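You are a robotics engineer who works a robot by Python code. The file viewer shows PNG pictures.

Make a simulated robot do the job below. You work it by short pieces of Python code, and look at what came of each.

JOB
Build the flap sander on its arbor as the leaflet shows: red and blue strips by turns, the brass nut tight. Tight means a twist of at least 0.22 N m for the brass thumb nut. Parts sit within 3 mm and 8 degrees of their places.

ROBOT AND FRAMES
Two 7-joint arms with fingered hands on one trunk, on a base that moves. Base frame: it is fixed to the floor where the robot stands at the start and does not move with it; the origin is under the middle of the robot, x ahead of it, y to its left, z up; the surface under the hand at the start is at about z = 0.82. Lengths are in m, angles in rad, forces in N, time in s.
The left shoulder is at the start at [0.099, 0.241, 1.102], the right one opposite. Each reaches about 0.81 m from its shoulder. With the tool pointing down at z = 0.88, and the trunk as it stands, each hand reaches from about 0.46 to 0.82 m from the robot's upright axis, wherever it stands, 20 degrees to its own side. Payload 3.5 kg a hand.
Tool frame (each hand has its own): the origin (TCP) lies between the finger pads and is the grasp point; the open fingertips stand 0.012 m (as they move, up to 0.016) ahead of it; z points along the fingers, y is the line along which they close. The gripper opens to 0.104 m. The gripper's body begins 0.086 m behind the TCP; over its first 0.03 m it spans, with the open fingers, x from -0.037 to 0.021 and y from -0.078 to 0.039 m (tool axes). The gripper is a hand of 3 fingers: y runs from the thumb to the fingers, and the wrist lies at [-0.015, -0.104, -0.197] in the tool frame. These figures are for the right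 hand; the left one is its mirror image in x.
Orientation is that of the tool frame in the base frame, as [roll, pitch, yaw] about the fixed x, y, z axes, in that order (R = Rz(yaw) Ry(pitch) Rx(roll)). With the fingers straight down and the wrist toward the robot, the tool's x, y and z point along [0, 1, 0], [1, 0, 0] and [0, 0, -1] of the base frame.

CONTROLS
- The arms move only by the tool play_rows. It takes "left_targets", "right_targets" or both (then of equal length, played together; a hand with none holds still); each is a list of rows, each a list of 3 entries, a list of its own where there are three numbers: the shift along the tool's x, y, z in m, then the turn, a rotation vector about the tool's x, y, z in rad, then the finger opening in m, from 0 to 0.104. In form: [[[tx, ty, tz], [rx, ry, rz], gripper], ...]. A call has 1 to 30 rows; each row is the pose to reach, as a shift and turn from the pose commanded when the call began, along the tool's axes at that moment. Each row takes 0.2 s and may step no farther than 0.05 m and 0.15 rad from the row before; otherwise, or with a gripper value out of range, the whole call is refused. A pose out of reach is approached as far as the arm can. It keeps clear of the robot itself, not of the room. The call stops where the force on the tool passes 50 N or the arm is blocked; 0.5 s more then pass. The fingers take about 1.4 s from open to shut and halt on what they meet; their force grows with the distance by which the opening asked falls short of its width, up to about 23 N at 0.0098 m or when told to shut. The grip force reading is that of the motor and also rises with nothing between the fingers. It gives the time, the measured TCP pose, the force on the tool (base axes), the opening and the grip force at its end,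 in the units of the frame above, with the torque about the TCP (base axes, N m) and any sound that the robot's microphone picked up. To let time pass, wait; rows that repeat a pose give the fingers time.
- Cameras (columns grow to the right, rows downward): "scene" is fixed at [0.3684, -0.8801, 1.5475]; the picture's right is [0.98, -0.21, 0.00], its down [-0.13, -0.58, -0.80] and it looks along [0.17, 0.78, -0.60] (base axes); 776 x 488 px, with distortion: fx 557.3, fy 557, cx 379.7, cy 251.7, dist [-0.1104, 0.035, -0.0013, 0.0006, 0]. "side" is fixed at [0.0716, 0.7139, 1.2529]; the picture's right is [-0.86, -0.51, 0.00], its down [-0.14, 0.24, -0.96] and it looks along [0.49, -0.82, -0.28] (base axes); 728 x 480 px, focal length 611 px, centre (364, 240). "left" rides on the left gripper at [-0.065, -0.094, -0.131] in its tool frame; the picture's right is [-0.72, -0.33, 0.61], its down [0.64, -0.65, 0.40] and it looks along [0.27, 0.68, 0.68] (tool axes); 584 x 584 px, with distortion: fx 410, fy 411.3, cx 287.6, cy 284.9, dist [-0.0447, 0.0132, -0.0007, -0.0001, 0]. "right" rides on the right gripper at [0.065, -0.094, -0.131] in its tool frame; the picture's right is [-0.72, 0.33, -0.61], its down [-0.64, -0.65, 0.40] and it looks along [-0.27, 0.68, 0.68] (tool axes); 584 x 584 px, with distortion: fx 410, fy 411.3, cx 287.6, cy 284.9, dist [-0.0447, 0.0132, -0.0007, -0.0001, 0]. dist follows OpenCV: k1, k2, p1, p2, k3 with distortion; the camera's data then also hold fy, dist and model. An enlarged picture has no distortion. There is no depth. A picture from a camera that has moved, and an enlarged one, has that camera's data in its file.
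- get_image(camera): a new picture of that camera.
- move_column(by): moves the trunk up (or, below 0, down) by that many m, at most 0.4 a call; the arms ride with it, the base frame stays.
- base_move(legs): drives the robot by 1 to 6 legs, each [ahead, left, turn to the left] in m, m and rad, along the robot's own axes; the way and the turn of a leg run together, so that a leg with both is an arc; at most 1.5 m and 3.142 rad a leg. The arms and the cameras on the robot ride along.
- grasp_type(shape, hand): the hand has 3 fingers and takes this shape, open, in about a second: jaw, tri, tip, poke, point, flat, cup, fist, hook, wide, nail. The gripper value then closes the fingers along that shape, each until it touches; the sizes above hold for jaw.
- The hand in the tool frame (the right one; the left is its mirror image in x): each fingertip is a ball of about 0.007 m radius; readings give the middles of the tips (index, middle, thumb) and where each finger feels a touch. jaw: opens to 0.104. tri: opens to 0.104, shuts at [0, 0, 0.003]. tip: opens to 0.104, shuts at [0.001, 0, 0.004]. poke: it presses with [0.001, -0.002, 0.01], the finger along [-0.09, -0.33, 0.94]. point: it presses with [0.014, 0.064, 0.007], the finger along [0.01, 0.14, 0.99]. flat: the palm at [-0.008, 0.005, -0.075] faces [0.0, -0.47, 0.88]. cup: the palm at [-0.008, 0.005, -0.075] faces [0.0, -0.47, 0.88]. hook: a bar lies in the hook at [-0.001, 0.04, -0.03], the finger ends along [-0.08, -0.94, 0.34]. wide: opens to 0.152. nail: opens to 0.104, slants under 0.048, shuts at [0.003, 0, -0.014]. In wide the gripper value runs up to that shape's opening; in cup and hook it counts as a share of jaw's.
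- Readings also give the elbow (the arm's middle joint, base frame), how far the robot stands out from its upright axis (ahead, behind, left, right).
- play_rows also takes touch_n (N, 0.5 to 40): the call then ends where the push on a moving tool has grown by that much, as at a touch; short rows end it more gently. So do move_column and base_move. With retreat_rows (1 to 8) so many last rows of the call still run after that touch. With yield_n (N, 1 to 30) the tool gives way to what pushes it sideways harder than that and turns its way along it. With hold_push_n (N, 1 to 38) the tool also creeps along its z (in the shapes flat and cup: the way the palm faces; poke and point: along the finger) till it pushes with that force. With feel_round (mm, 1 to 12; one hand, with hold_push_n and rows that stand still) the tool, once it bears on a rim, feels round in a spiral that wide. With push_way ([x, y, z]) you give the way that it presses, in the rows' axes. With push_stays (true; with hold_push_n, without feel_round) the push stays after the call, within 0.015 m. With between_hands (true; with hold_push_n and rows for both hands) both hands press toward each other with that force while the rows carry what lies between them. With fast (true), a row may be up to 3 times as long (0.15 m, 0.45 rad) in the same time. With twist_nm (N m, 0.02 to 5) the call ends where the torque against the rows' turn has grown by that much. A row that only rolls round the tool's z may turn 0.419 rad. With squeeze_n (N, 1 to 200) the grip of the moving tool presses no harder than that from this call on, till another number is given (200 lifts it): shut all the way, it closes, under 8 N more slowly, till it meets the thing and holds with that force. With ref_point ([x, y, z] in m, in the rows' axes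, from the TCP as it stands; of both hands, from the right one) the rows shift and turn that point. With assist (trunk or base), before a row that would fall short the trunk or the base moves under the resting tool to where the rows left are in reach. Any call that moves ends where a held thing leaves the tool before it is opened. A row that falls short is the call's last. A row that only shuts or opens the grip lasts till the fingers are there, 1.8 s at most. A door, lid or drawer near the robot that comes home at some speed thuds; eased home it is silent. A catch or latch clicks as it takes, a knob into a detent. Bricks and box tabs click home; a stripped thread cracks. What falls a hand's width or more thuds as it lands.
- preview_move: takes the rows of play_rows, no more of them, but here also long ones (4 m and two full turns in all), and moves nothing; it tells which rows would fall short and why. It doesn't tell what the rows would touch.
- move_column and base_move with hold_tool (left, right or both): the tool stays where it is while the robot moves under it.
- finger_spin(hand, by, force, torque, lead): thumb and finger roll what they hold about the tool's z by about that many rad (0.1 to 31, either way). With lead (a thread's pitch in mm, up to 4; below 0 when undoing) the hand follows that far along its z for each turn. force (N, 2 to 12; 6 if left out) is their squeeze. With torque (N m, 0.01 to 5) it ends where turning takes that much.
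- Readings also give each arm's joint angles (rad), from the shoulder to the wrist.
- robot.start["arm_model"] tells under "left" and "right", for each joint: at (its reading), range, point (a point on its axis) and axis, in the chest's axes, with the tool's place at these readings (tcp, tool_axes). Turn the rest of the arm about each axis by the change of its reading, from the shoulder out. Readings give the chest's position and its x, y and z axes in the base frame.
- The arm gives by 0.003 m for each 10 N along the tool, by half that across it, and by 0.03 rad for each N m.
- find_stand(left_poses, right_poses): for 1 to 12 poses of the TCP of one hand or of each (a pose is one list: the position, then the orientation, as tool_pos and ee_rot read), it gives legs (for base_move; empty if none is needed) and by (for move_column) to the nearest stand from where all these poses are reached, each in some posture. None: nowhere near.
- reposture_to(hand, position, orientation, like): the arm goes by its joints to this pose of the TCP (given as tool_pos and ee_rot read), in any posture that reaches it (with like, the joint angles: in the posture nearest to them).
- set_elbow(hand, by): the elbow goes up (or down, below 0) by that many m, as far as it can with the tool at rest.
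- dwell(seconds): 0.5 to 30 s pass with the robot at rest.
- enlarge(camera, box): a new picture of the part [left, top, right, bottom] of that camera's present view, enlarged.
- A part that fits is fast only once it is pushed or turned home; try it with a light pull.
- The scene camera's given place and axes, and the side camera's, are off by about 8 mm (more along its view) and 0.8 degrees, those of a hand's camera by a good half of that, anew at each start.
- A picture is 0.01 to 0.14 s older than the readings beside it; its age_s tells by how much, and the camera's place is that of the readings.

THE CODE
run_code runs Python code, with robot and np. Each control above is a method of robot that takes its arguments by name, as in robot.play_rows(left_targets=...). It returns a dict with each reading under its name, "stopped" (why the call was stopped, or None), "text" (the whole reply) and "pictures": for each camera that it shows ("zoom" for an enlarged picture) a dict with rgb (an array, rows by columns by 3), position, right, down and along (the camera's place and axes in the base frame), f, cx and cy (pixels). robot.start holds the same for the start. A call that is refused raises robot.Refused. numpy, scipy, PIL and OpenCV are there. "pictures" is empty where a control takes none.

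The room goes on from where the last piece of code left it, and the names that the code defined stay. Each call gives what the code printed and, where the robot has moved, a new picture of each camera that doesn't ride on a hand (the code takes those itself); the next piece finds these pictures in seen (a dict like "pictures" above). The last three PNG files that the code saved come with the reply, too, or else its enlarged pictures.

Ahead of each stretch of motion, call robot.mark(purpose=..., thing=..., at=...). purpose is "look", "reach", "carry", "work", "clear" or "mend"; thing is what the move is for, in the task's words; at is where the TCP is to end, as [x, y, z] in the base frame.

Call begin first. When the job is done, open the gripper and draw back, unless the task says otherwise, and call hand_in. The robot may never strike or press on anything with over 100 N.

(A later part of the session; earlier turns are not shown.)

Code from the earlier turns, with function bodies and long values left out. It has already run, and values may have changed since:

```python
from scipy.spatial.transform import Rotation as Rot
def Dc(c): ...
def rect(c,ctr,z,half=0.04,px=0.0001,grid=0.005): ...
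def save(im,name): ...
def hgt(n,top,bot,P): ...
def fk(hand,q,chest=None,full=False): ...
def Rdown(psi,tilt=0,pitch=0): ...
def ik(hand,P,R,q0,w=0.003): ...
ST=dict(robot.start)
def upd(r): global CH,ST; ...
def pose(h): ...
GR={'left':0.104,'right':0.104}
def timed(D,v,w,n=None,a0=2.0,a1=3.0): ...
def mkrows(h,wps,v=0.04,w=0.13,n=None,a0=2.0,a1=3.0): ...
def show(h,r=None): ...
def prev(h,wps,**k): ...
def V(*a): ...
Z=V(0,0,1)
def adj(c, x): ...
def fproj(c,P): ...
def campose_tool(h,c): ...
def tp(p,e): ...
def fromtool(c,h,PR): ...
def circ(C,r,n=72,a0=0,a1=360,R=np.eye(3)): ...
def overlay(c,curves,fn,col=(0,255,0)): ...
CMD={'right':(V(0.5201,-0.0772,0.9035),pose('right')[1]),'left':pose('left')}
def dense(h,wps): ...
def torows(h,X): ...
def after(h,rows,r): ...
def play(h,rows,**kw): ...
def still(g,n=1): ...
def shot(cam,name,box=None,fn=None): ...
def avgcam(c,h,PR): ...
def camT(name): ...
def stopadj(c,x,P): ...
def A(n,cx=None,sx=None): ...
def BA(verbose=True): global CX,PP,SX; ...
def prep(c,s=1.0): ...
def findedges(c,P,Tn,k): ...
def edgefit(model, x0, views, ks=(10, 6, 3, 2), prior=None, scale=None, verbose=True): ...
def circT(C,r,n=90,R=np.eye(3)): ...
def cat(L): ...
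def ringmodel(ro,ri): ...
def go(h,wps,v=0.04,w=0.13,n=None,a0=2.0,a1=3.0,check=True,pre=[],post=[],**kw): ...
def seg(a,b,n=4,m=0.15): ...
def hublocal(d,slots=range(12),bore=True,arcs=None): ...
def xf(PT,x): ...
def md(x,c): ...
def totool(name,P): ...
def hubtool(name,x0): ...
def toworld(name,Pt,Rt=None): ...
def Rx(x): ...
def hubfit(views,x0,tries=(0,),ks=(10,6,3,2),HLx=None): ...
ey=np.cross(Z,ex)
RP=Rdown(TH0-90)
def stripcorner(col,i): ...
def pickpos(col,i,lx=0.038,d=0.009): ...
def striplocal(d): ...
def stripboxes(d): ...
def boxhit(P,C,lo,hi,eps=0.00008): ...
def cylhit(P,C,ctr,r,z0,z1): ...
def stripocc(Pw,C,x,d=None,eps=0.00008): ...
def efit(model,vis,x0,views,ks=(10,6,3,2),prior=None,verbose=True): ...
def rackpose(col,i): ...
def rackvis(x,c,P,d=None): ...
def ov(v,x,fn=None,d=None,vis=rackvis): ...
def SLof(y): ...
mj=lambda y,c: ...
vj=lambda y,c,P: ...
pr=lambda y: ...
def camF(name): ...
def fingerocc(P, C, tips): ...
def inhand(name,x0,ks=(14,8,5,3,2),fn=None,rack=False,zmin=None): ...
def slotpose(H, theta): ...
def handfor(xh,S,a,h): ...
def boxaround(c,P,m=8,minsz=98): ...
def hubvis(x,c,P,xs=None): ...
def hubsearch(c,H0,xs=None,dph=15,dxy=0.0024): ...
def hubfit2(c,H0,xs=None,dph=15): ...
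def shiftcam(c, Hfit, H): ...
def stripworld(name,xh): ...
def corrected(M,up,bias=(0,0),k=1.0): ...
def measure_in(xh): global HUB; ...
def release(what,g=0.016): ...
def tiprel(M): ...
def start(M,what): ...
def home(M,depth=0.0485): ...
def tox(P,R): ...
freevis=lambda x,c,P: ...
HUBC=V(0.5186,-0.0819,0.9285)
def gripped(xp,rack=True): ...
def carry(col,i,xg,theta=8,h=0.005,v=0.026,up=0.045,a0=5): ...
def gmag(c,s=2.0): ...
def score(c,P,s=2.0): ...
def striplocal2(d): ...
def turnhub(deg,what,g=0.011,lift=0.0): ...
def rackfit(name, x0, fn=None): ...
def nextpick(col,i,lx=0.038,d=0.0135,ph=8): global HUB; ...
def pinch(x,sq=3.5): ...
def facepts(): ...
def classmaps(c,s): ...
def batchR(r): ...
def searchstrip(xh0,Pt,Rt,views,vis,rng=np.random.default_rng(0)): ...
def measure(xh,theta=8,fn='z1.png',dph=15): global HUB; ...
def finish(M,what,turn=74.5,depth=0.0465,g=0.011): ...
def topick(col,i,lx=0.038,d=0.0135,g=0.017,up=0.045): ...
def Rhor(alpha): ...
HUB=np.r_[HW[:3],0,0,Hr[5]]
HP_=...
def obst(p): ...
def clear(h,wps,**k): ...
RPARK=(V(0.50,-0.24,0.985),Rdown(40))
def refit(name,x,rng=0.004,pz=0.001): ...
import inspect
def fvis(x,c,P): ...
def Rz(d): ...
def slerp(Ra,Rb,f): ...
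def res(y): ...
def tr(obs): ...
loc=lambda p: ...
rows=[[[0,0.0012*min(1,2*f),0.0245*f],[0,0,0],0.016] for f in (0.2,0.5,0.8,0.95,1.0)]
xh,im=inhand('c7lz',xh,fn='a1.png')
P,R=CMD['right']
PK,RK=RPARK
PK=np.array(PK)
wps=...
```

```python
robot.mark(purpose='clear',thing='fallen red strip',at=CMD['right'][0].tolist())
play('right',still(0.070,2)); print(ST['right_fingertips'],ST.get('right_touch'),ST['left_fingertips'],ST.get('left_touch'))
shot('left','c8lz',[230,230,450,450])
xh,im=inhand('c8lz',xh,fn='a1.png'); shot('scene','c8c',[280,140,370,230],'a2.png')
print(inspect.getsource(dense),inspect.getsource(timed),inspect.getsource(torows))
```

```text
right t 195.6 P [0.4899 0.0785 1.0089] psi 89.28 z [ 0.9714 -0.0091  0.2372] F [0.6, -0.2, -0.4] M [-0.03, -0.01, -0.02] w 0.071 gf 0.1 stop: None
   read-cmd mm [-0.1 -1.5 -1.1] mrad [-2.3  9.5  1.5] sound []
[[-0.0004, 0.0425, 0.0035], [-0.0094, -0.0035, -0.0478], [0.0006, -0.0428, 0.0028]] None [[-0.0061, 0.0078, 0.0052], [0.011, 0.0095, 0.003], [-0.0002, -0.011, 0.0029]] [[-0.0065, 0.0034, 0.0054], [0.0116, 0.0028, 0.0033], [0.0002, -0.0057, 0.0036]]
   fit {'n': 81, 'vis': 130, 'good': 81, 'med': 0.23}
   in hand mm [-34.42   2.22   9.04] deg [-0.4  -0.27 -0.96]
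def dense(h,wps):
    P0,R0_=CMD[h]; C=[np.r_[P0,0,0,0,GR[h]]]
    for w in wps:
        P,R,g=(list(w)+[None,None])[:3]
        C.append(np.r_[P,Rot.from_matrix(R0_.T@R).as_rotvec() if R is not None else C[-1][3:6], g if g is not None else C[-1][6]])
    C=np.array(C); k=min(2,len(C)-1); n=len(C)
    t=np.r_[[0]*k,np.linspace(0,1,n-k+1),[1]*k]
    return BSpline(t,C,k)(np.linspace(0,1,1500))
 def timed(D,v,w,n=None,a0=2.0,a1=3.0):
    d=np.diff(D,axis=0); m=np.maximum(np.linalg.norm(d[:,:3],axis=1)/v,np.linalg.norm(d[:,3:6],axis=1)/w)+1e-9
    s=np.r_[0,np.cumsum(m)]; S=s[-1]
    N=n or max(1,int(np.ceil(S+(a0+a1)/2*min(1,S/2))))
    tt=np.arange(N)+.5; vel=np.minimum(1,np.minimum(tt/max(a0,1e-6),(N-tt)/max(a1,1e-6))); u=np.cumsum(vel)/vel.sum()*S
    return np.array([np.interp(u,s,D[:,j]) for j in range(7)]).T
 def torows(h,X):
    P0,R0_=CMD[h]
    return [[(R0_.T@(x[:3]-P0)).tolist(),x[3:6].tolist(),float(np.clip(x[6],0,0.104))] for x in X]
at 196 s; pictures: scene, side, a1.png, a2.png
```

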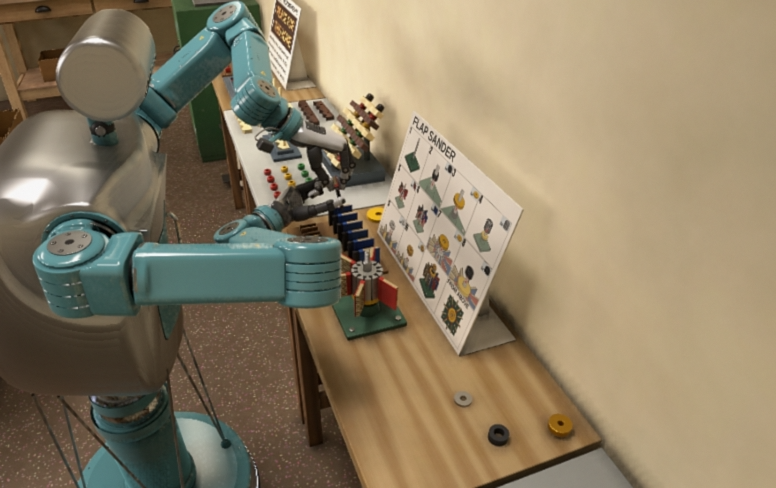

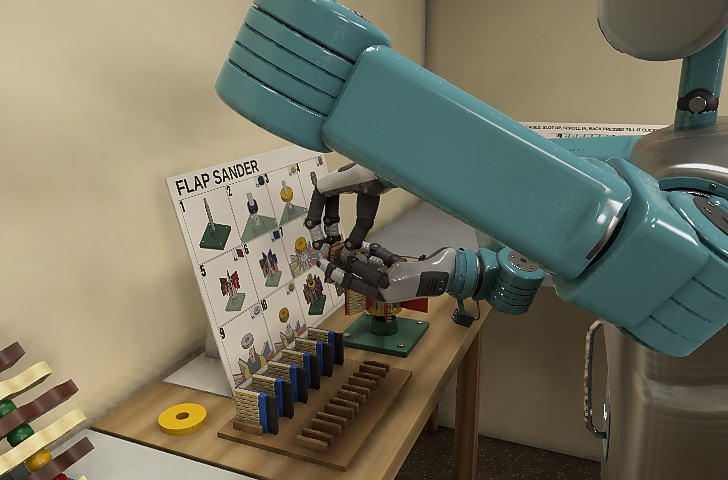

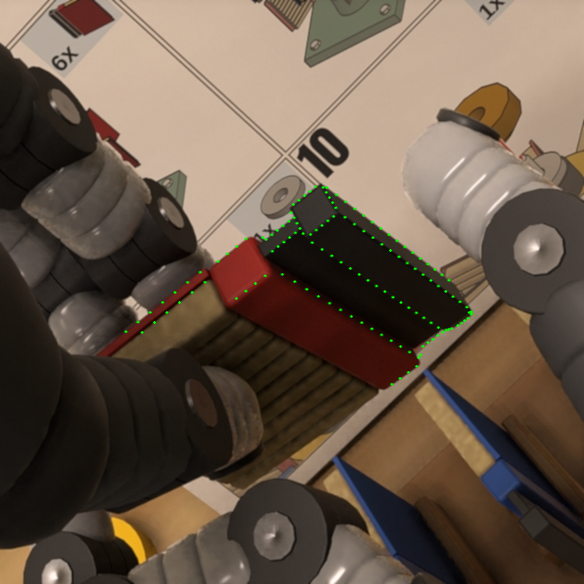

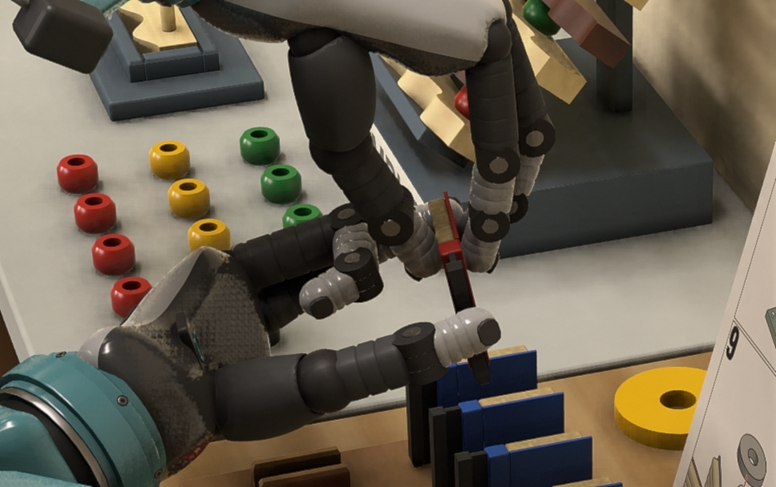

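```python
xt=xh.copy(); xt[2]-=0.0003
a,S=slotpose(np.r_[HUBC,0,0,HUB[5]],8); T,RT=handfor(xt,S,a,0.008); print(np.degrees(a),T)
P,R=CMD['left']; zt=T[2]+0.018
wl=[(P+V(0.012,0,0.045),R),(P+V(0.03,0.015,0.06),slerp(R,RT,0.3)),(V(0.55,0.10,1.05),slerp(R,RT,0.85)),(V(0.572,0.02,zt+0.006),RT),(T+0.015*Z+0.004*ey,RT),(T,RT)]
XL=timed(dense('left',wl),0.024,0.11,n=30,a0=4,a1=5)
P,R=CMD['right']
wr=[(V(0.485,0.0,1.015),slerp(R,RK,0.08)),(V(0.475,-0.09,1.04),slerp(R,RK,0.35)),(V(0.48,-0.19,1.035),slerp(R,RK,0.75)),(PK,RK,0.06)]
XR=timed(dense('right',wr),0.035,0.13,a0=2,a1=4); n0=5
XR=np.vstack([np.tile(np.r_[P,0,0,0,GR['right']],(n0,1)),XR]); print(len(XR)); XR=np.vstack([XR,np.tile(XR[-1],(30-len(XR),1))])
rl,rr=torows('left',XL),torows('right',XR)
print(robot.preview_move(left_targets=rl,right_targets=rr)['text']); clear('left',wl); clear('right',wr)
def spheres(h,x):
    R=CMD[h][1]@Rot.from_rotvec(x[3:6]).as_matrix(); L=[(x[:3]+R@(p*(V(-1,1,1) if h=='left' else 1)),r,n) for p,r,n in HP_]
    if h=='left': L+=[(x[:3]+R@V(u,0,v),0.006,'strip') for u in(-0.035,-0.007,0.02) for v in (-0.008,0.015,0.04)]
    else: L+=[(x[:3]+R@V(0,u,0.003),0.008,'tip') for u in(-0.043,0.043)]
    return L
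for i in range(30):
    d=min((np.linalg.norm(p-q)-r-s,n,m) for p,r,n in spheres('left',XL[i]) for q,s,m in spheres('right',XR[i]))
    print(i,np.round(XL[i,:3],3),round(np.linalg.norm(XL[i,3:6]),2),np.round(XR[i,:3],3),round(d[0],3),d[1:])
```

```text
6.445226484357707 [ 0.5739 -0.0772  0.9775]
24
right hand would fall short: row 10, 11, 12, 13, 14, 15, 16, 17, 18, 19, 20, 21, 22, 23, 24, 25, 26, 27, 28, 29, 30 (row 10: joint 4 at its end (1 is at the shoulder); short by 0.025 m and 0.122 rad; another posture of the arm reaches the last pose; with assist the robot looks for a place from which the rows are in reach)
left fingertips at the last pose, as now bent (base frame): [[0.567, -0.086, 0.969], [0.584, -0.085, 0.97], [0.571, -0.066, 0.971]]
right fingertips at the last pose, as now bent (base frame): [[0.532, -0.214, 0.98], [0.503, -0.25, 1.032], [0.467, -0.268, 0.981]]
   clearance {'wheel': (np.float64(0.057), 'fingers'), 'arbor': (np.float64(0.05), 'fingers'), 'leaflet': (np.float64(0.08), 'palm'), 'table': (np.float64(0.166), 'fingers')}
   clearance {'wheel': (np.float64(0.052), 'cam'), 'arbor': (np.float64(0.068), 'thumb'), 'leaflet': (np.float64(0.152), 'fingers'), 'table': (np.float64(0.067), 'cam')}
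0 [0.493 0.088 1.023] 0.0 [0.49 0.08 1.01] 0.001 ('strip', 'tip')
1 [0.495 0.089 1.03 ] 0.0 [0.49 0.08 1.01] 0.002 ('strip', 'tip')
2 [0.498 0.089 1.041] 0.01 [0.49 0.08 1.01] 0.007 ('strip', 'tip')
3 [0.504 0.09  1.057] 0.05 [0.49 0.08 1.01] 0.01 ('strip', 'tip')
4 [0.51  0.093 1.069] 0.14 [0.49 0.08 1.01] 0.02 ('strip', 'tip')
5 [0.514 0.096 1.074] 0.22 [0.489 0.071 1.011] 0.025 ('strip', 'tip')
6 [0.517 0.099 1.076] 0.31 [0.488 0.046 1.013] 0.022 ('strip', 'tip')
7 [0.521 0.1   1.076] 0.39 [0.485 0.012 1.016] 0.016 ('strip', 'tip')
8 [0.524 0.101 1.075] 0.48 [ 0.482 -0.021  1.022] 0.039 ('strip', 'tip')
9 [0.527 0.102 1.074] 0.56 [ 0.48  -0.046  1.028] 0.064 ('strip', 'tip')
10 [0.53  0.102 1.072] 0.65 [ 0.478 -0.067  1.033] 0.084 ('strip', 'fingers')
11 [0.533 0.102 1.069] 0.73 [ 0.477 -0.086  1.036] 0.102 ('strip', 'fingers')
12 [0.536 0.102 1.066] 0.82 [ 0.477 -0.104  1.037] 0.12 ('strip', 'fingers')
13 [0.539 0.101 1.063] 0.9 [ 0.477 -0.122  1.038] 0.138 ('strip', 'fingers')
14 [0.542 0.099 1.059] 0.99 [ 0.477 -0.138  1.038] 0.148 ('fingers', 'fingers')
15 [0.545 0.096 1.054] 1.08 [ 0.479 -0.154  1.036] 0.156 ('fingers', 'fingers')
16 [0.549 0.09  1.048] 1.16 [ 0.481 -0.17   1.032] 0.163 ('fingers', 'fingers')
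17 [0.554 0.081 1.04 ] 1.25 [ 0.483 -0.185  1.026] 0.166 ('fingers', 'fingers')
18 [0.559 0.067 1.03 ] 1.32 [ 0.487 -0.199  1.018] 0.165 ('fingers', 'fingers')
19 [0.563 0.051 1.021] 1.36 [ 0.491 -0.213  1.008] 0.164 ('fingers', 'fingers')
20 [0.567 0.035 1.013] 1.4 [ 0.494 -0.225  0.999] 0.16 ('fingers', 'fingers')
21 [0.569 0.018 1.006] 1.43 [ 0.497 -0.233  0.991] 0.152 ('fingers', 'fingers')
22 [0.571 0.    1.001] 1.44 [ 0.499 -0.238  0.987] 0.14 ('fingers', 'fingers')
23 [ 0.572 -0.018  0.998] 1.45 [ 0.5   -0.24   0.985] 0.124 ('fingers', 'fingers')
24 [ 0.573 -0.037  0.996] 1.45 [ 0.5   -0.24   0.985] 0.106 ('fingers', 'fingers')
25 [ 0.573 -0.053  0.993] 1.45 [ 0.5   -0.24   0.985] 0.091 ('fingers', 'fingers')
26 [ 0.573 -0.066  0.989] 1.45 [ 0.5   -0.24   0.985] 0.079 ('fingers', 'fingers')
27 [ 0.574 -0.073  0.984] 1.45 [ 0.5   -0.24   0.985] 0.072 ('fingers', 'fingers')
28 [ 0.574 -0.077  0.979] 1.45 [ 0.5   -0.24   0.985] 0.069 ('fingers', 'fingers')
29 [ 0.574 -0.077  0.977] 1.45 [ 0.5   -0.24   0.985] 0.069 ('fingers', 'fingers')
at 196 s; pictures: scene, side
```

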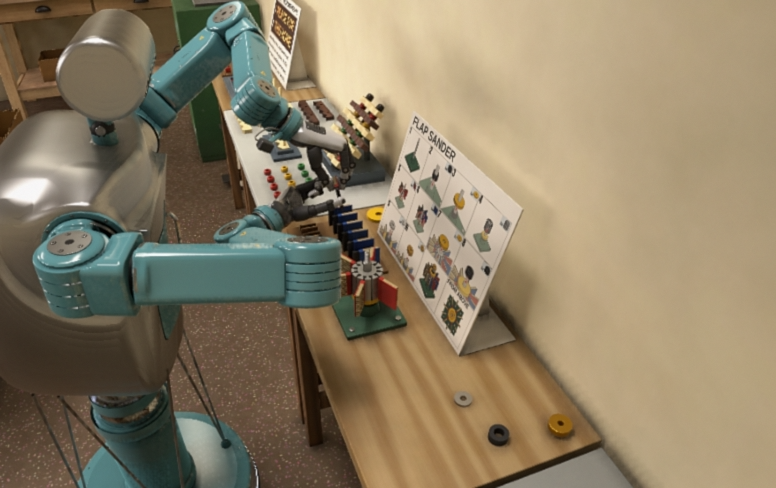

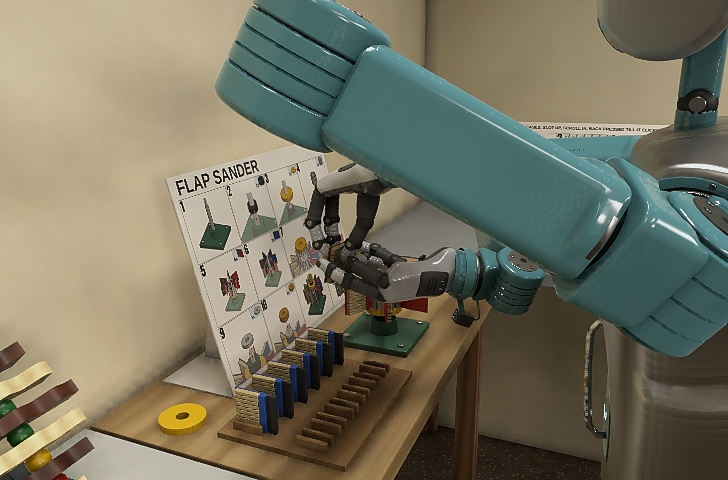

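```python
P,R=CMD['right']
wr=[(V(0.49,0.03,1.005),slerp(R,RK,0.17)),(V(0.497,-0.05,1.03),slerp(R,RK,0.5)),(V(0.50,-0.16,1.035),slerp(R,RK,0.85)),(PK,RK,0.06)]
XR=timed(dense('right',wr),0.035,0.125,a0=2,a1=4); n0=5
XR=np.vstack([np.tile(np.r_[P,0,0,0,GR['right']],(n0,1)),XR]); print(len(XR)); XR=np.vstack([XR,np.tile(XR[-1],(30-len(XR),1))])
rl,rr=torows('left',XL),torows('right',XR)
print(robot.preview_move(left_targets=rl,right_targets=rr)['text']); clear('right',wr)
for i in range(4,30):
    d=min((np.linalg.norm(p-q)-r-s,n,m) for p,r,n in spheres('left',XL[i]) for q,s,m in spheres('right',XR[i]))
    print(i,np.round(XR[i,:3],3),round(d[0],3),d[1:],round(np.linalg.norm(spheres('right',XR[i])[5][0]-V(0.099,-0.241,1.102)),3))
```

```text
24
every row is in reach
left fingertips at the last pose, as now bent (base frame): [[0.567, -0.086, 0.969], [0.584, -0.085, 0.97], [0.571, -0.066, 0.971]]
right fingertips at the last pose, as now bent (base frame): [[0.532, -0.214, 0.98], [0.503, -0.25, 1.032], [0.467, -0.268, 0.981]]
   clearance {'wheel': (np.float64(0.053), 'cam'), 'arbor': (np.float64(0.068), 'thumb'), 'leaflet': (np.float64(0.152), 'fingers'), 'table': (np.float64(0.067), 'cam')}
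4 [0.49 0.08 1.01] 0.02 ('strip', 'tip') 0.319
5 [0.49  0.075 1.01 ] 0.025 ('strip', 'tip') 0.315
6 [0.49  0.062 1.009] 0.025 ('strip', 'tip') 0.303
7 [0.49  0.044 1.009] 0.021 ('strip', 'tip') 0.288
8 [0.491 0.027 1.01 ] 0.01 ('strip', 'tip') 0.275
9 [0.492 0.011 1.012] 0.012 ('strip', 'tip') 0.264
10 [ 0.493 -0.005  1.016] 0.024 ('strip', 'fingers') 0.256
11 [ 0.494 -0.02   1.02 ] 0.036 ('strip', 'fingers') 0.251
12 [ 0.495 -0.037  1.024] 0.05 ('strip', 'fingers') 0.25
13 [ 0.496 -0.054  1.027] 0.067 ('strip', 'fingers') 0.251
14 [ 0.497 -0.072  1.03 ] 0.083 ('fingers', 'fingers') 0.256
15 [ 0.498 -0.09   1.032] 0.091 ('fingers', 'fingers') 0.263
16 [ 0.499 -0.11   1.033] 0.1 ('fingers', 'fingers') 0.273
17 [ 0.499 -0.131  1.031] 0.11 ('fingers', 'fingers') 0.285
18 [ 0.499 -0.155  1.026] 0.119 ('fingers', 'fingers') 0.299
19 [ 0.5   -0.181  1.016] 0.13 ('fingers', 'fingers') 0.313
20 [ 0.5   -0.206  1.004] 0.14 ('fingers', 'fingers') 0.328
21 [ 0.5   -0.225  0.994] 0.143 ('fingers', 'fingers') 0.34
22 [ 0.5   -0.236  0.987] 0.137 ('fingers', 'fingers') 0.347
23 [ 0.5   -0.24   0.985] 0.124 ('fingers', 'fingers') 0.349
24 [ 0.5   -0.24   0.985] 0.106 ('fingers', 'fingers') 0.349
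25 [ 0.5   -0.24   0.985] 0.091 ('fingers', 'fingers') 0.349
26 [ 0.5   -0.24   0.985] 0.079 ('fingers', 'fingers') 0.349
27 [ 0.5   -0.24   0.985] 0.072 ('fingers', 'fingers') 0.349
28 [ 0.5   -0.24   0.985] 0.069 ('fingers', 'fingers') 0.349
29 [ 0.5   -0.24   0.985] 0.069 ('fingers', 'fingers') 0.349
at 196 s; pictures: scene, side
```

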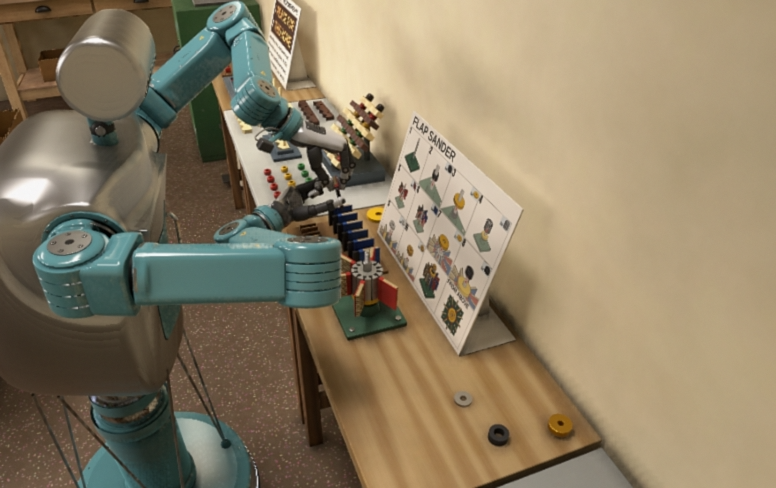

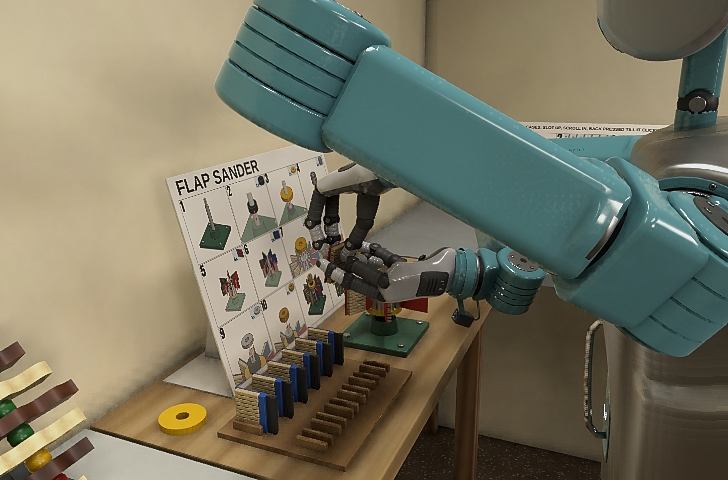

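```python
P,R=CMD['left']
wl=[(P+V(0.012,0,0.048),R),(P+V(0.03,0.028,0.068),slerp(R,RT,0.3)),(V(0.55,0.11,1.055),slerp(R,RT,0.85)),(V(0.572,0.02,zt+0.006),RT),(T+0.015*Z+0.004*ey,RT),(T,RT)]
XL=timed(dense('left',wl),0.024,0.11,n=30,a0=4,a1=5)
P,R=CMD['right']
wr=[(V(0.49,0.03,0.998),slerp(R,RK,0.17)),(V(0.497,-0.05,1.03),slerp(R,RK,0.5)),(V(0.50,-0.16,1.035),slerp(R,RK,0.85)),(PK,RK,0.06)]
XR=timed(dense('right',wr),0.035,0.125,a0=2,a1=4)
XR=np.vstack([np.tile(np.r_[P,0,0,0,GR['right']],(n0,1)),XR]); XR=np.vstack([XR,np.tile(XR[-1],(30-len(XR),1))])
rl,rr=torows('left',XL),torows('right',XR)
t=robot.preview_move(left_targets=rl,right_targets=rr)['text']; assert 'every row is in reach' in t,t
dm=min(np.linalg.norm(p-q)-r-s for i in range(4,30) for p,r,n in spheres('left',XL[i]) for q,s,m in spheres('right',XR[i])); print(dm); assert dm>0.017
def play2(rl,rr,**kw):
    ST.pop('left_touch',None); ST.pop('right_touch',None)
    r=upd(robot.play_rows(left_targets=rl,right_targets=rr,**kw)); after('left',rl,r); after('right',rr,r); return r
robot.mark(purpose='carry',thing='red strip 6',at=(T-0.054*Z).tolist())
r=play2(rl,rr)
print(ST['left_fingertips'],ST.get('left_touch'),ST['right_joint angles'],ST['left_joint angles'])
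M=measure(xt,dph=3)
```

```text
0.02070475360700859
left t 201.8 P [ 0.5735 -0.0765  0.9741] psi -82.55 z [-0.0053  0.01   -0.9999] F [-0.9, -0.3, -0.1] M [-0.01, 0.0, 0.02] w 0.0021 gf 4.3 stop: None
   read-cmd mm [-0.4  0.7 -3.4] mrad [ 3.6 -0.3  0.7] sound []
right t 201.8 P [ 0.5004 -0.2399  0.9852] psi 40.06 z [-0.0026 -0.0009 -1.    ] F [-1.3, 0.5, 0.3] M [-0.03, -0.02, 0.02] w 0.0612 gf 0.0 stop: None
   read-cmd mm [0.4 0.1 0.2] mrad [-0.9  2.6  1.1] sound []
[[-0.0056, 0.0081, 0.0043], [0.011, 0.0095, 0.003], [-0.0006, -0.0108, 0.0028]] [[-0.0058, 0.0028, 0.0034], [0.0113, 0.0029, 0.0043], [-0.0015, -0.0049, 0.0033]] [1.562, 1.145, -1.033, 2.053, 1.52, -1.274, 0.195] [1.946, 0.099, -1.604, 1.079, 2.026, -1.066, -0.531]
   fit {'n': 259, 'vis': 290, 'good': 259, 'med': 0.07}
   fit {'n': 188, 'vis': 285, 'good': 188, 'med': 0.33}
   stereo {'n': 155, 'vis': 309, 'good': 146, 'med': 0.19} tries 1 hub phase 6.51
   TIP [-2.99 -1.67  6.21] ROT [-0.05  1.57  1.37] in hand [-34.4   0.6   9.6] [-0.6  1.4  0.6] hub in cmd [520.2 -81.7 931.1]
at 202 s; pictures: scene, side, z1.png
```

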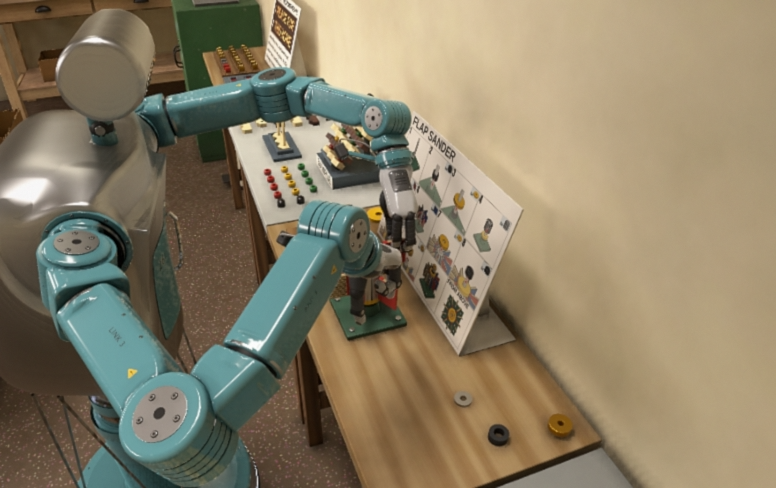

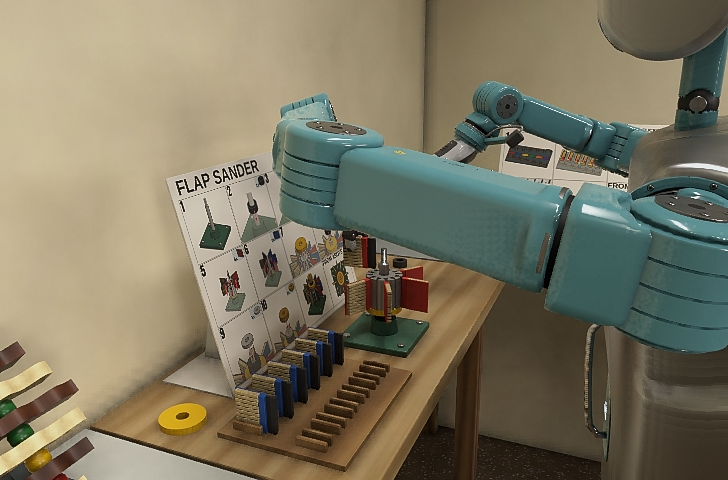

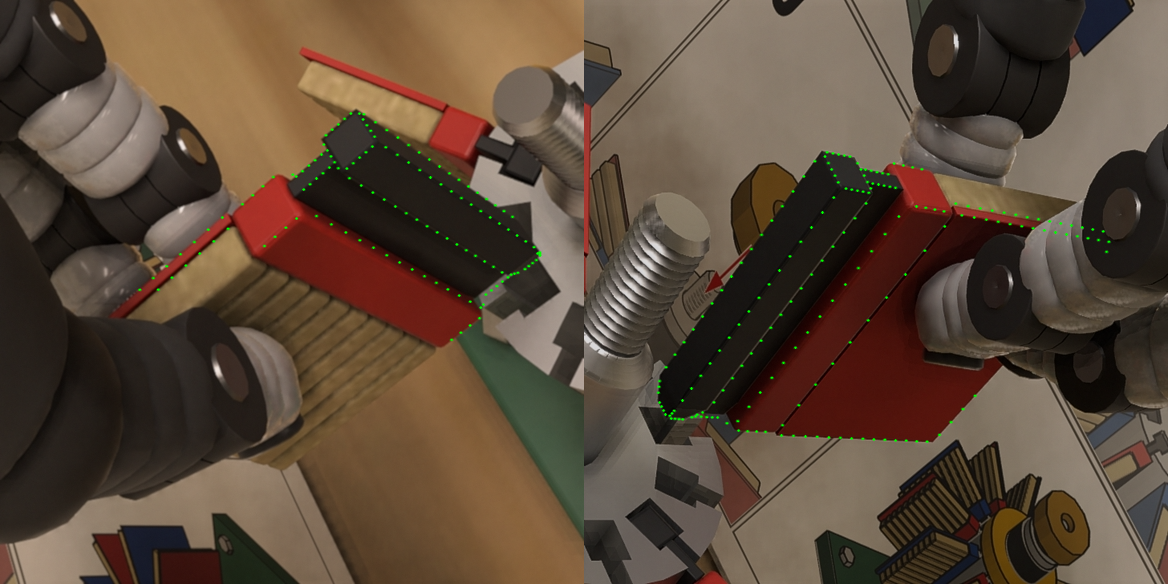

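```python
T,R=corrected(M,0.0035,k=0.8)
robot.mark(purpose='carry',thing='red strip 6',at=T.tolist())
go('left',[(T,R)],v=0.004,w=0.02,a0=0.5,a1=1,check=False)
M=measure(M['xh'],dph=3)
```

```text
left t 202.6 P [ 0.5746 -0.0757  0.9719] psi -83.70 z [ 0.0084  0.0056 -0.9999] F [0.5, 0.2, 0.2] M [-0.02, -0.01, -0.02] w 0.0021 gf 3.8 stop: None
   read-cmd mm [-1.2  0.3 -3.6] mrad [-3.8  7.7 -0.1] sound []
   fit {'n': 267, 'vis': 291, 'good': 267, 'med': 0.07}
   fit {'n': 170, 'vis': 290, 'good': 169, 'med': 0.33}
   stereo {'n': 158, 'vis': 309, 'good': 153, 'med': 0.16} tries 1 hub phase 6.52
   TIP [-0.04 -0.64  3.62] ROT [-0.32  0.77  0.14] in hand [-34.4   0.5   9.6] [-0.6  1.4  0.5] hub in cmd [520.  -81.4 931.2]
at 203 s; pictures: scene, side, z1.png
```

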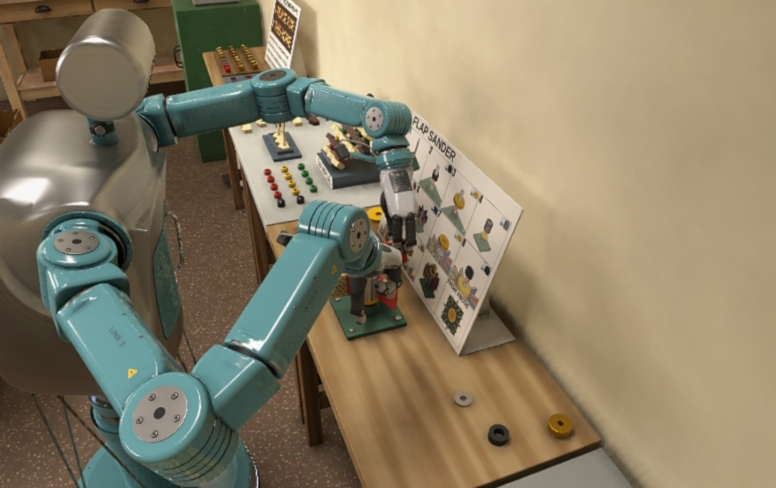

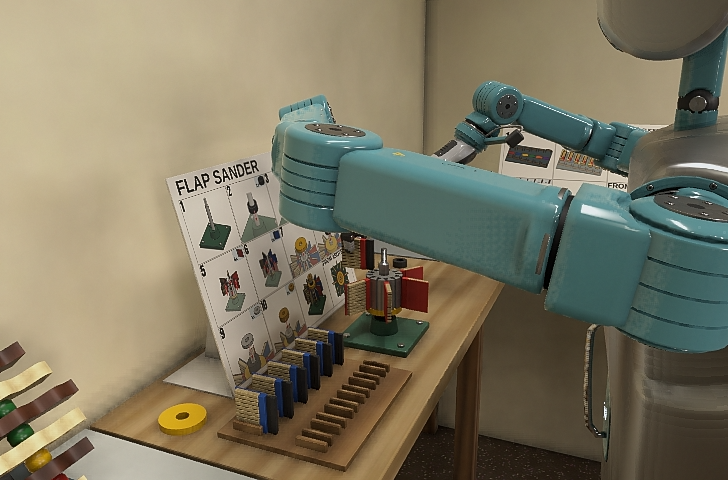

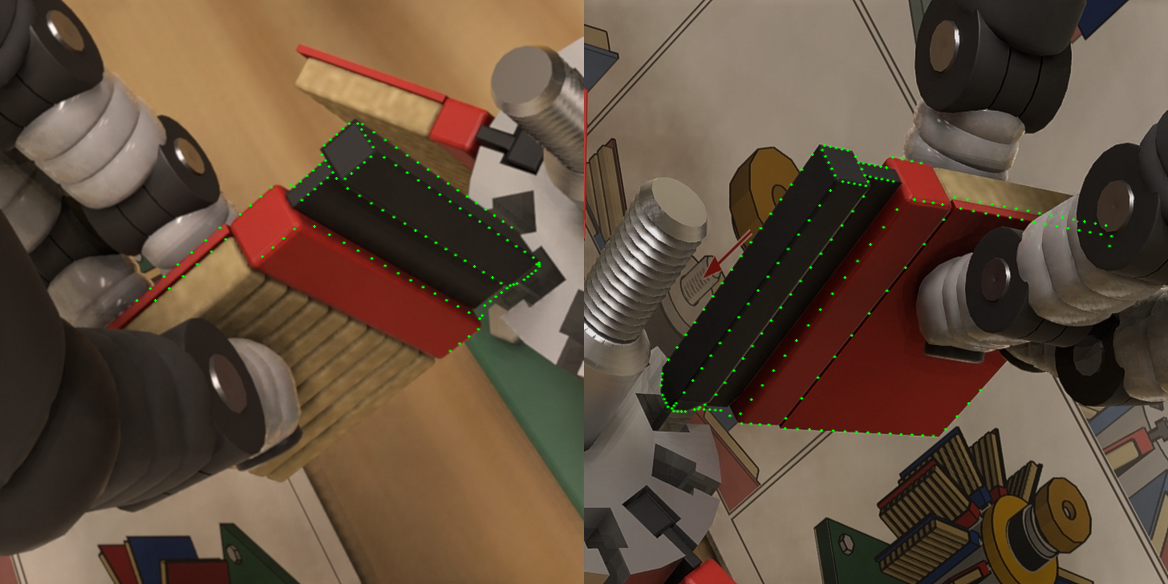

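```python
M=finish(M,'red strip 6',turn=44.5)
shot('right','h6',[30,10,330,310],'z2.png')
```

```text
left t 203.9 P [ 0.5743 -0.0753  0.9595] psi -83.74 z [ 0.0195  0.0148 -0.9997] F [-0.1, 0.1, -0.3] M [-0.01, 0.0, 0.05] w 0.0021 gf 3.9 stop: None
   read-cmd mm [-1.1  0.4 -2.3] mrad [-0.2  6.9  1. ] sound []
   fit {'n': 259, 'vis': 275, 'good': 259, 'med': 0.09}
   fit {'n': 171, 'vis': 284, 'good': 171, 'med': 0.36}
   stereo {'n': 115, 'vis': 234, 'good': 113, 'med': 0.14} tries 1 hub phase 6.49
   TIP [-0.03  0.49 -9.16] ROT [ 0.11  0.92 -0.2 ] in hand [-34.    0.8  10.2] [-0.6  2.2  0.2] hub in cmd [519.7 -81.5 930.5]
left t 206.0 P [ 0.5733 -0.0763  0.9211] psi -83.86 z [ 0.0279  0.0116 -0.9995] F [-0.3, 0.0, -0.6] M [-0.03, -0.01, -0.03] w 0.0021 gf 3.8 stop: None
   read-cmd mm [-1.9 -0.2 -3.6] mrad [-3.3  6.6 -2.8] sound []
   [[-0.0056, 0.0081, 0.0043], [0.011, 0.0095, 0.003], [0.0001, -0.0106, 0.0038]] [[-0.0059, 0.003, 0.004], [0.0106, 0.0032, 0.0041], [-0.0006, -0.0051, 0.0029]]
left t 207.4 P [ 0.5731 -0.0765  0.9212] psi -83.86 z [ 0.0279  0.0116 -0.9995] F [-0.1, 0.9, -0.5] M [0.05, 0.0, 0.02] w 0.0084 gf 0.1 stop: None
   read-cmd mm [-2.1 -0.4 -3.5] mrad [-3.3  6.6 -2.8] sound []
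   [[-0.0061, 0.0134, 0.0042], [0.011, 0.0133, 0.004], [-0.0001, -0.0133, 0.0042]] None
left t 209.3 P [ 0.5578 -0.0431  0.9212] psi -45.97 z [ 0.0121  0.0306 -0.9995] F [-0.6, -0.4, 0.4] M [0.02, 0.04, 0.0] w 0.0095 gf 0.0 stop: None
   read-cmd mm [-2.  -0.5 -3.5] mrad [-2.3  6.  -5.1] sound []
   [[-0.0063, 0.0126, 0.0037], [0.011, 0.0133, 0.004], [-0.0001, -0.0133, 0.0042]] None
at 209 s; pictures: scene, side, z1.png, z3.png, z2.png
```

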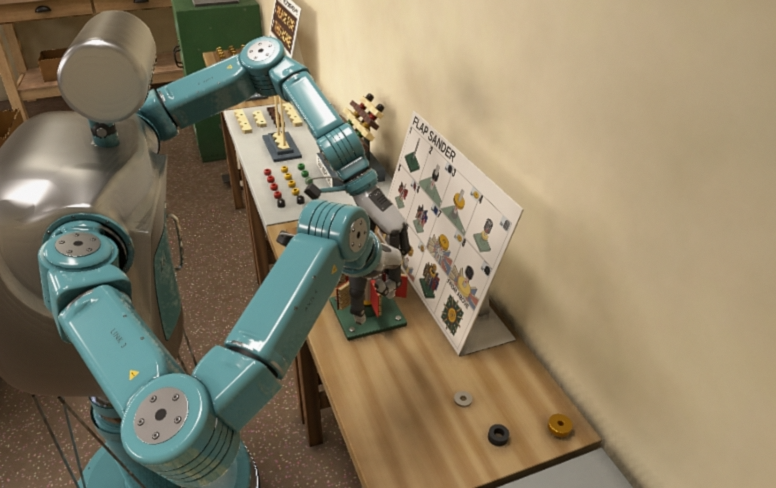

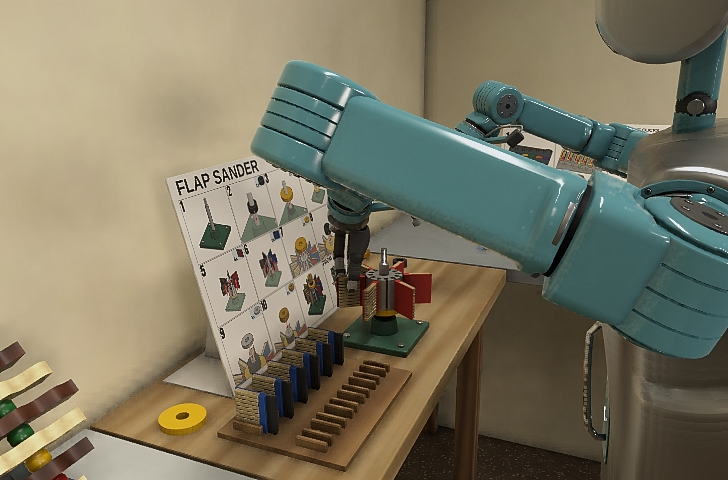

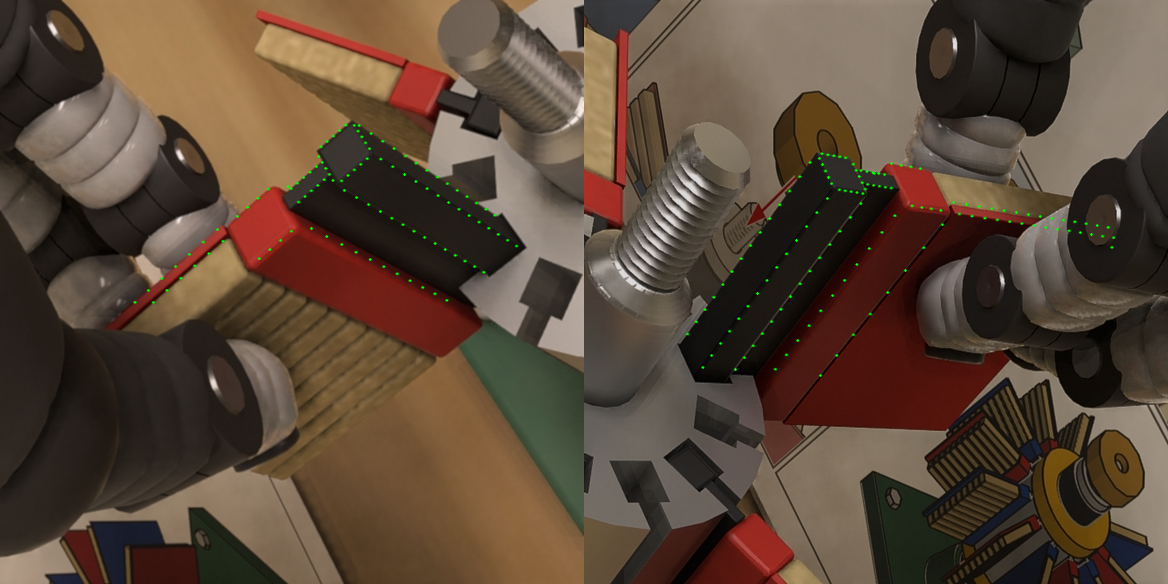

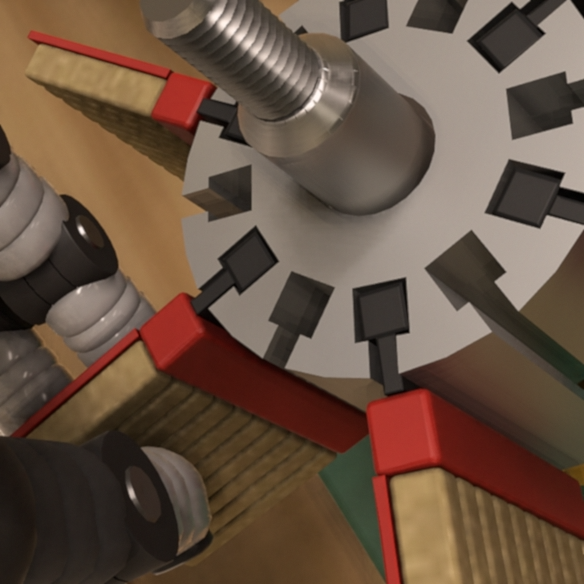

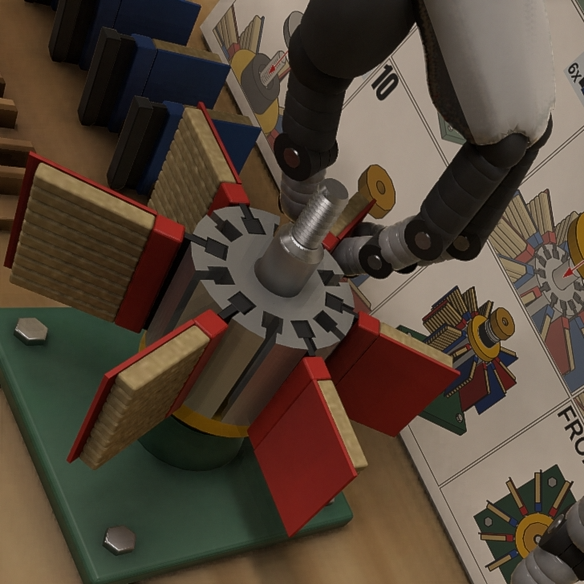

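```python
for i in range(6): print(i,pickpos('blue',i,0.040,0.013))
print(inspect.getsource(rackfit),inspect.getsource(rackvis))
T=pickpos('blue',0,0.040,0.013); P,R=CMD['left']
mid=(P+T)/2; mid[2]=0.968
wps=[(P+0.045*Z,R,GR['left']),(mid,slerp(R,RP,0.6),0.017),(T+0.065*Z,RP),(T+0.028*Z,RP),(T,RP)]
prev('left',wps,v=0.03,a0=2,a1=5); clear('left',wps); print(np.round(timed(dense('left',wps),0.03,0.13,None,2,5)[:,:3],3))
```

```text
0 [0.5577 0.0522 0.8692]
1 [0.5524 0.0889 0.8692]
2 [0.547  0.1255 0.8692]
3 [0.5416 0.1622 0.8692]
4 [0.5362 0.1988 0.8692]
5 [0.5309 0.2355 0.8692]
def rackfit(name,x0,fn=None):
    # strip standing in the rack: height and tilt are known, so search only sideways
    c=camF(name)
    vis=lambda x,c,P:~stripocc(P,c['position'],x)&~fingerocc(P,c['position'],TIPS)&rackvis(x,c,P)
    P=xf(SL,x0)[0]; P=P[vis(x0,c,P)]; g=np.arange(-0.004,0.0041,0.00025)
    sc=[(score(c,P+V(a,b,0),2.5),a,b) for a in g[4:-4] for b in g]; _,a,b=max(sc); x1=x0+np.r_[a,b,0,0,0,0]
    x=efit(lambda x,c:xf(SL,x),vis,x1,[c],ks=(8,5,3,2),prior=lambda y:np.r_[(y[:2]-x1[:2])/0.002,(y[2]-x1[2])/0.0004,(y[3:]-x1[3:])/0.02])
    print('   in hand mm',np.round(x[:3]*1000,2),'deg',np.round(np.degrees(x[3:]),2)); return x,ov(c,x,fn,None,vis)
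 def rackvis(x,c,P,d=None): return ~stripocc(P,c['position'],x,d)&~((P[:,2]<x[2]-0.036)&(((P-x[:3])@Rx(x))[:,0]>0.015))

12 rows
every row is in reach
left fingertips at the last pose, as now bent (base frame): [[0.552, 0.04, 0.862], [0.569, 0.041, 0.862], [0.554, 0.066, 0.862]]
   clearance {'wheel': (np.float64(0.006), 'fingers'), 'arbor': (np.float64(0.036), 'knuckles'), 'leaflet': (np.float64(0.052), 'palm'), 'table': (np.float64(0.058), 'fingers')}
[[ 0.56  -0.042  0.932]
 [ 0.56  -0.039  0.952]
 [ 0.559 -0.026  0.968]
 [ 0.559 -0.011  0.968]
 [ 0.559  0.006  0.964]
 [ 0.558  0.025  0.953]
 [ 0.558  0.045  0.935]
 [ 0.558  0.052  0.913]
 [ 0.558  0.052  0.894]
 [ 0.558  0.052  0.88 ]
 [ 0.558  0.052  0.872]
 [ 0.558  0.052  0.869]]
at 209 s; pictures: scene, side
```

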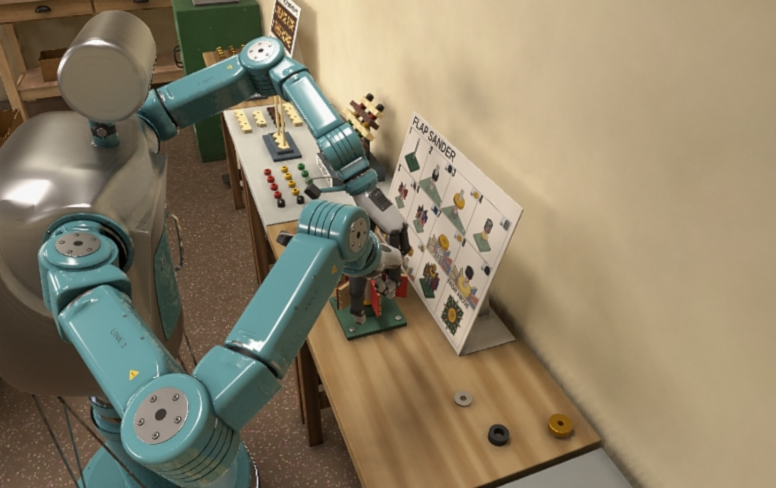

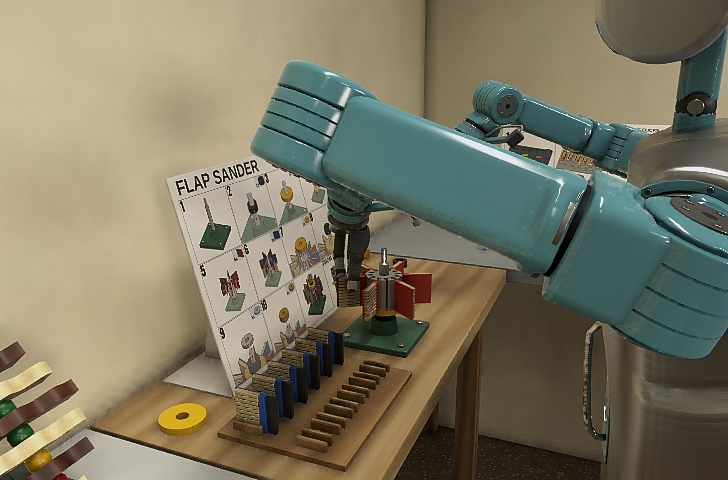

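```python
x=nextpick('blue',0,0.040,0.013)
```

```text
left t 212.0 P [0.5557 0.0532 0.8672] psi -81.63 z [ 0.0008  0.0017 -1.    ] F [-0.5, -0.1, -0.1] M [0.01, 0.03, 0.01] w 0.0178 gf 0.0 stop: None
   read-cmd mm [-1.6 -0.  -2.6] mrad [ 1.7 -0.8  2. ] sound []
   [[-0.0056, 0.0152, 0.0044], [0.0114, 0.0155, 0.0048], [-0.0003, -0.0156, 0.0025]] None
   fit {'n': 84, 'vis': 132, 'good': 83, 'med': 0.22}
   in hand mm [-37.42  -0.5   10.45] deg [-0.07 -0.1   0.22]
   fit {'n': 262, 'vis': 303, 'good': 262, 'med': 0.1}
   hub [ 0.5195 -0.0804  0.9275] 8.931659539023393
at 212 s; pictures: scene, side, z2.png
```

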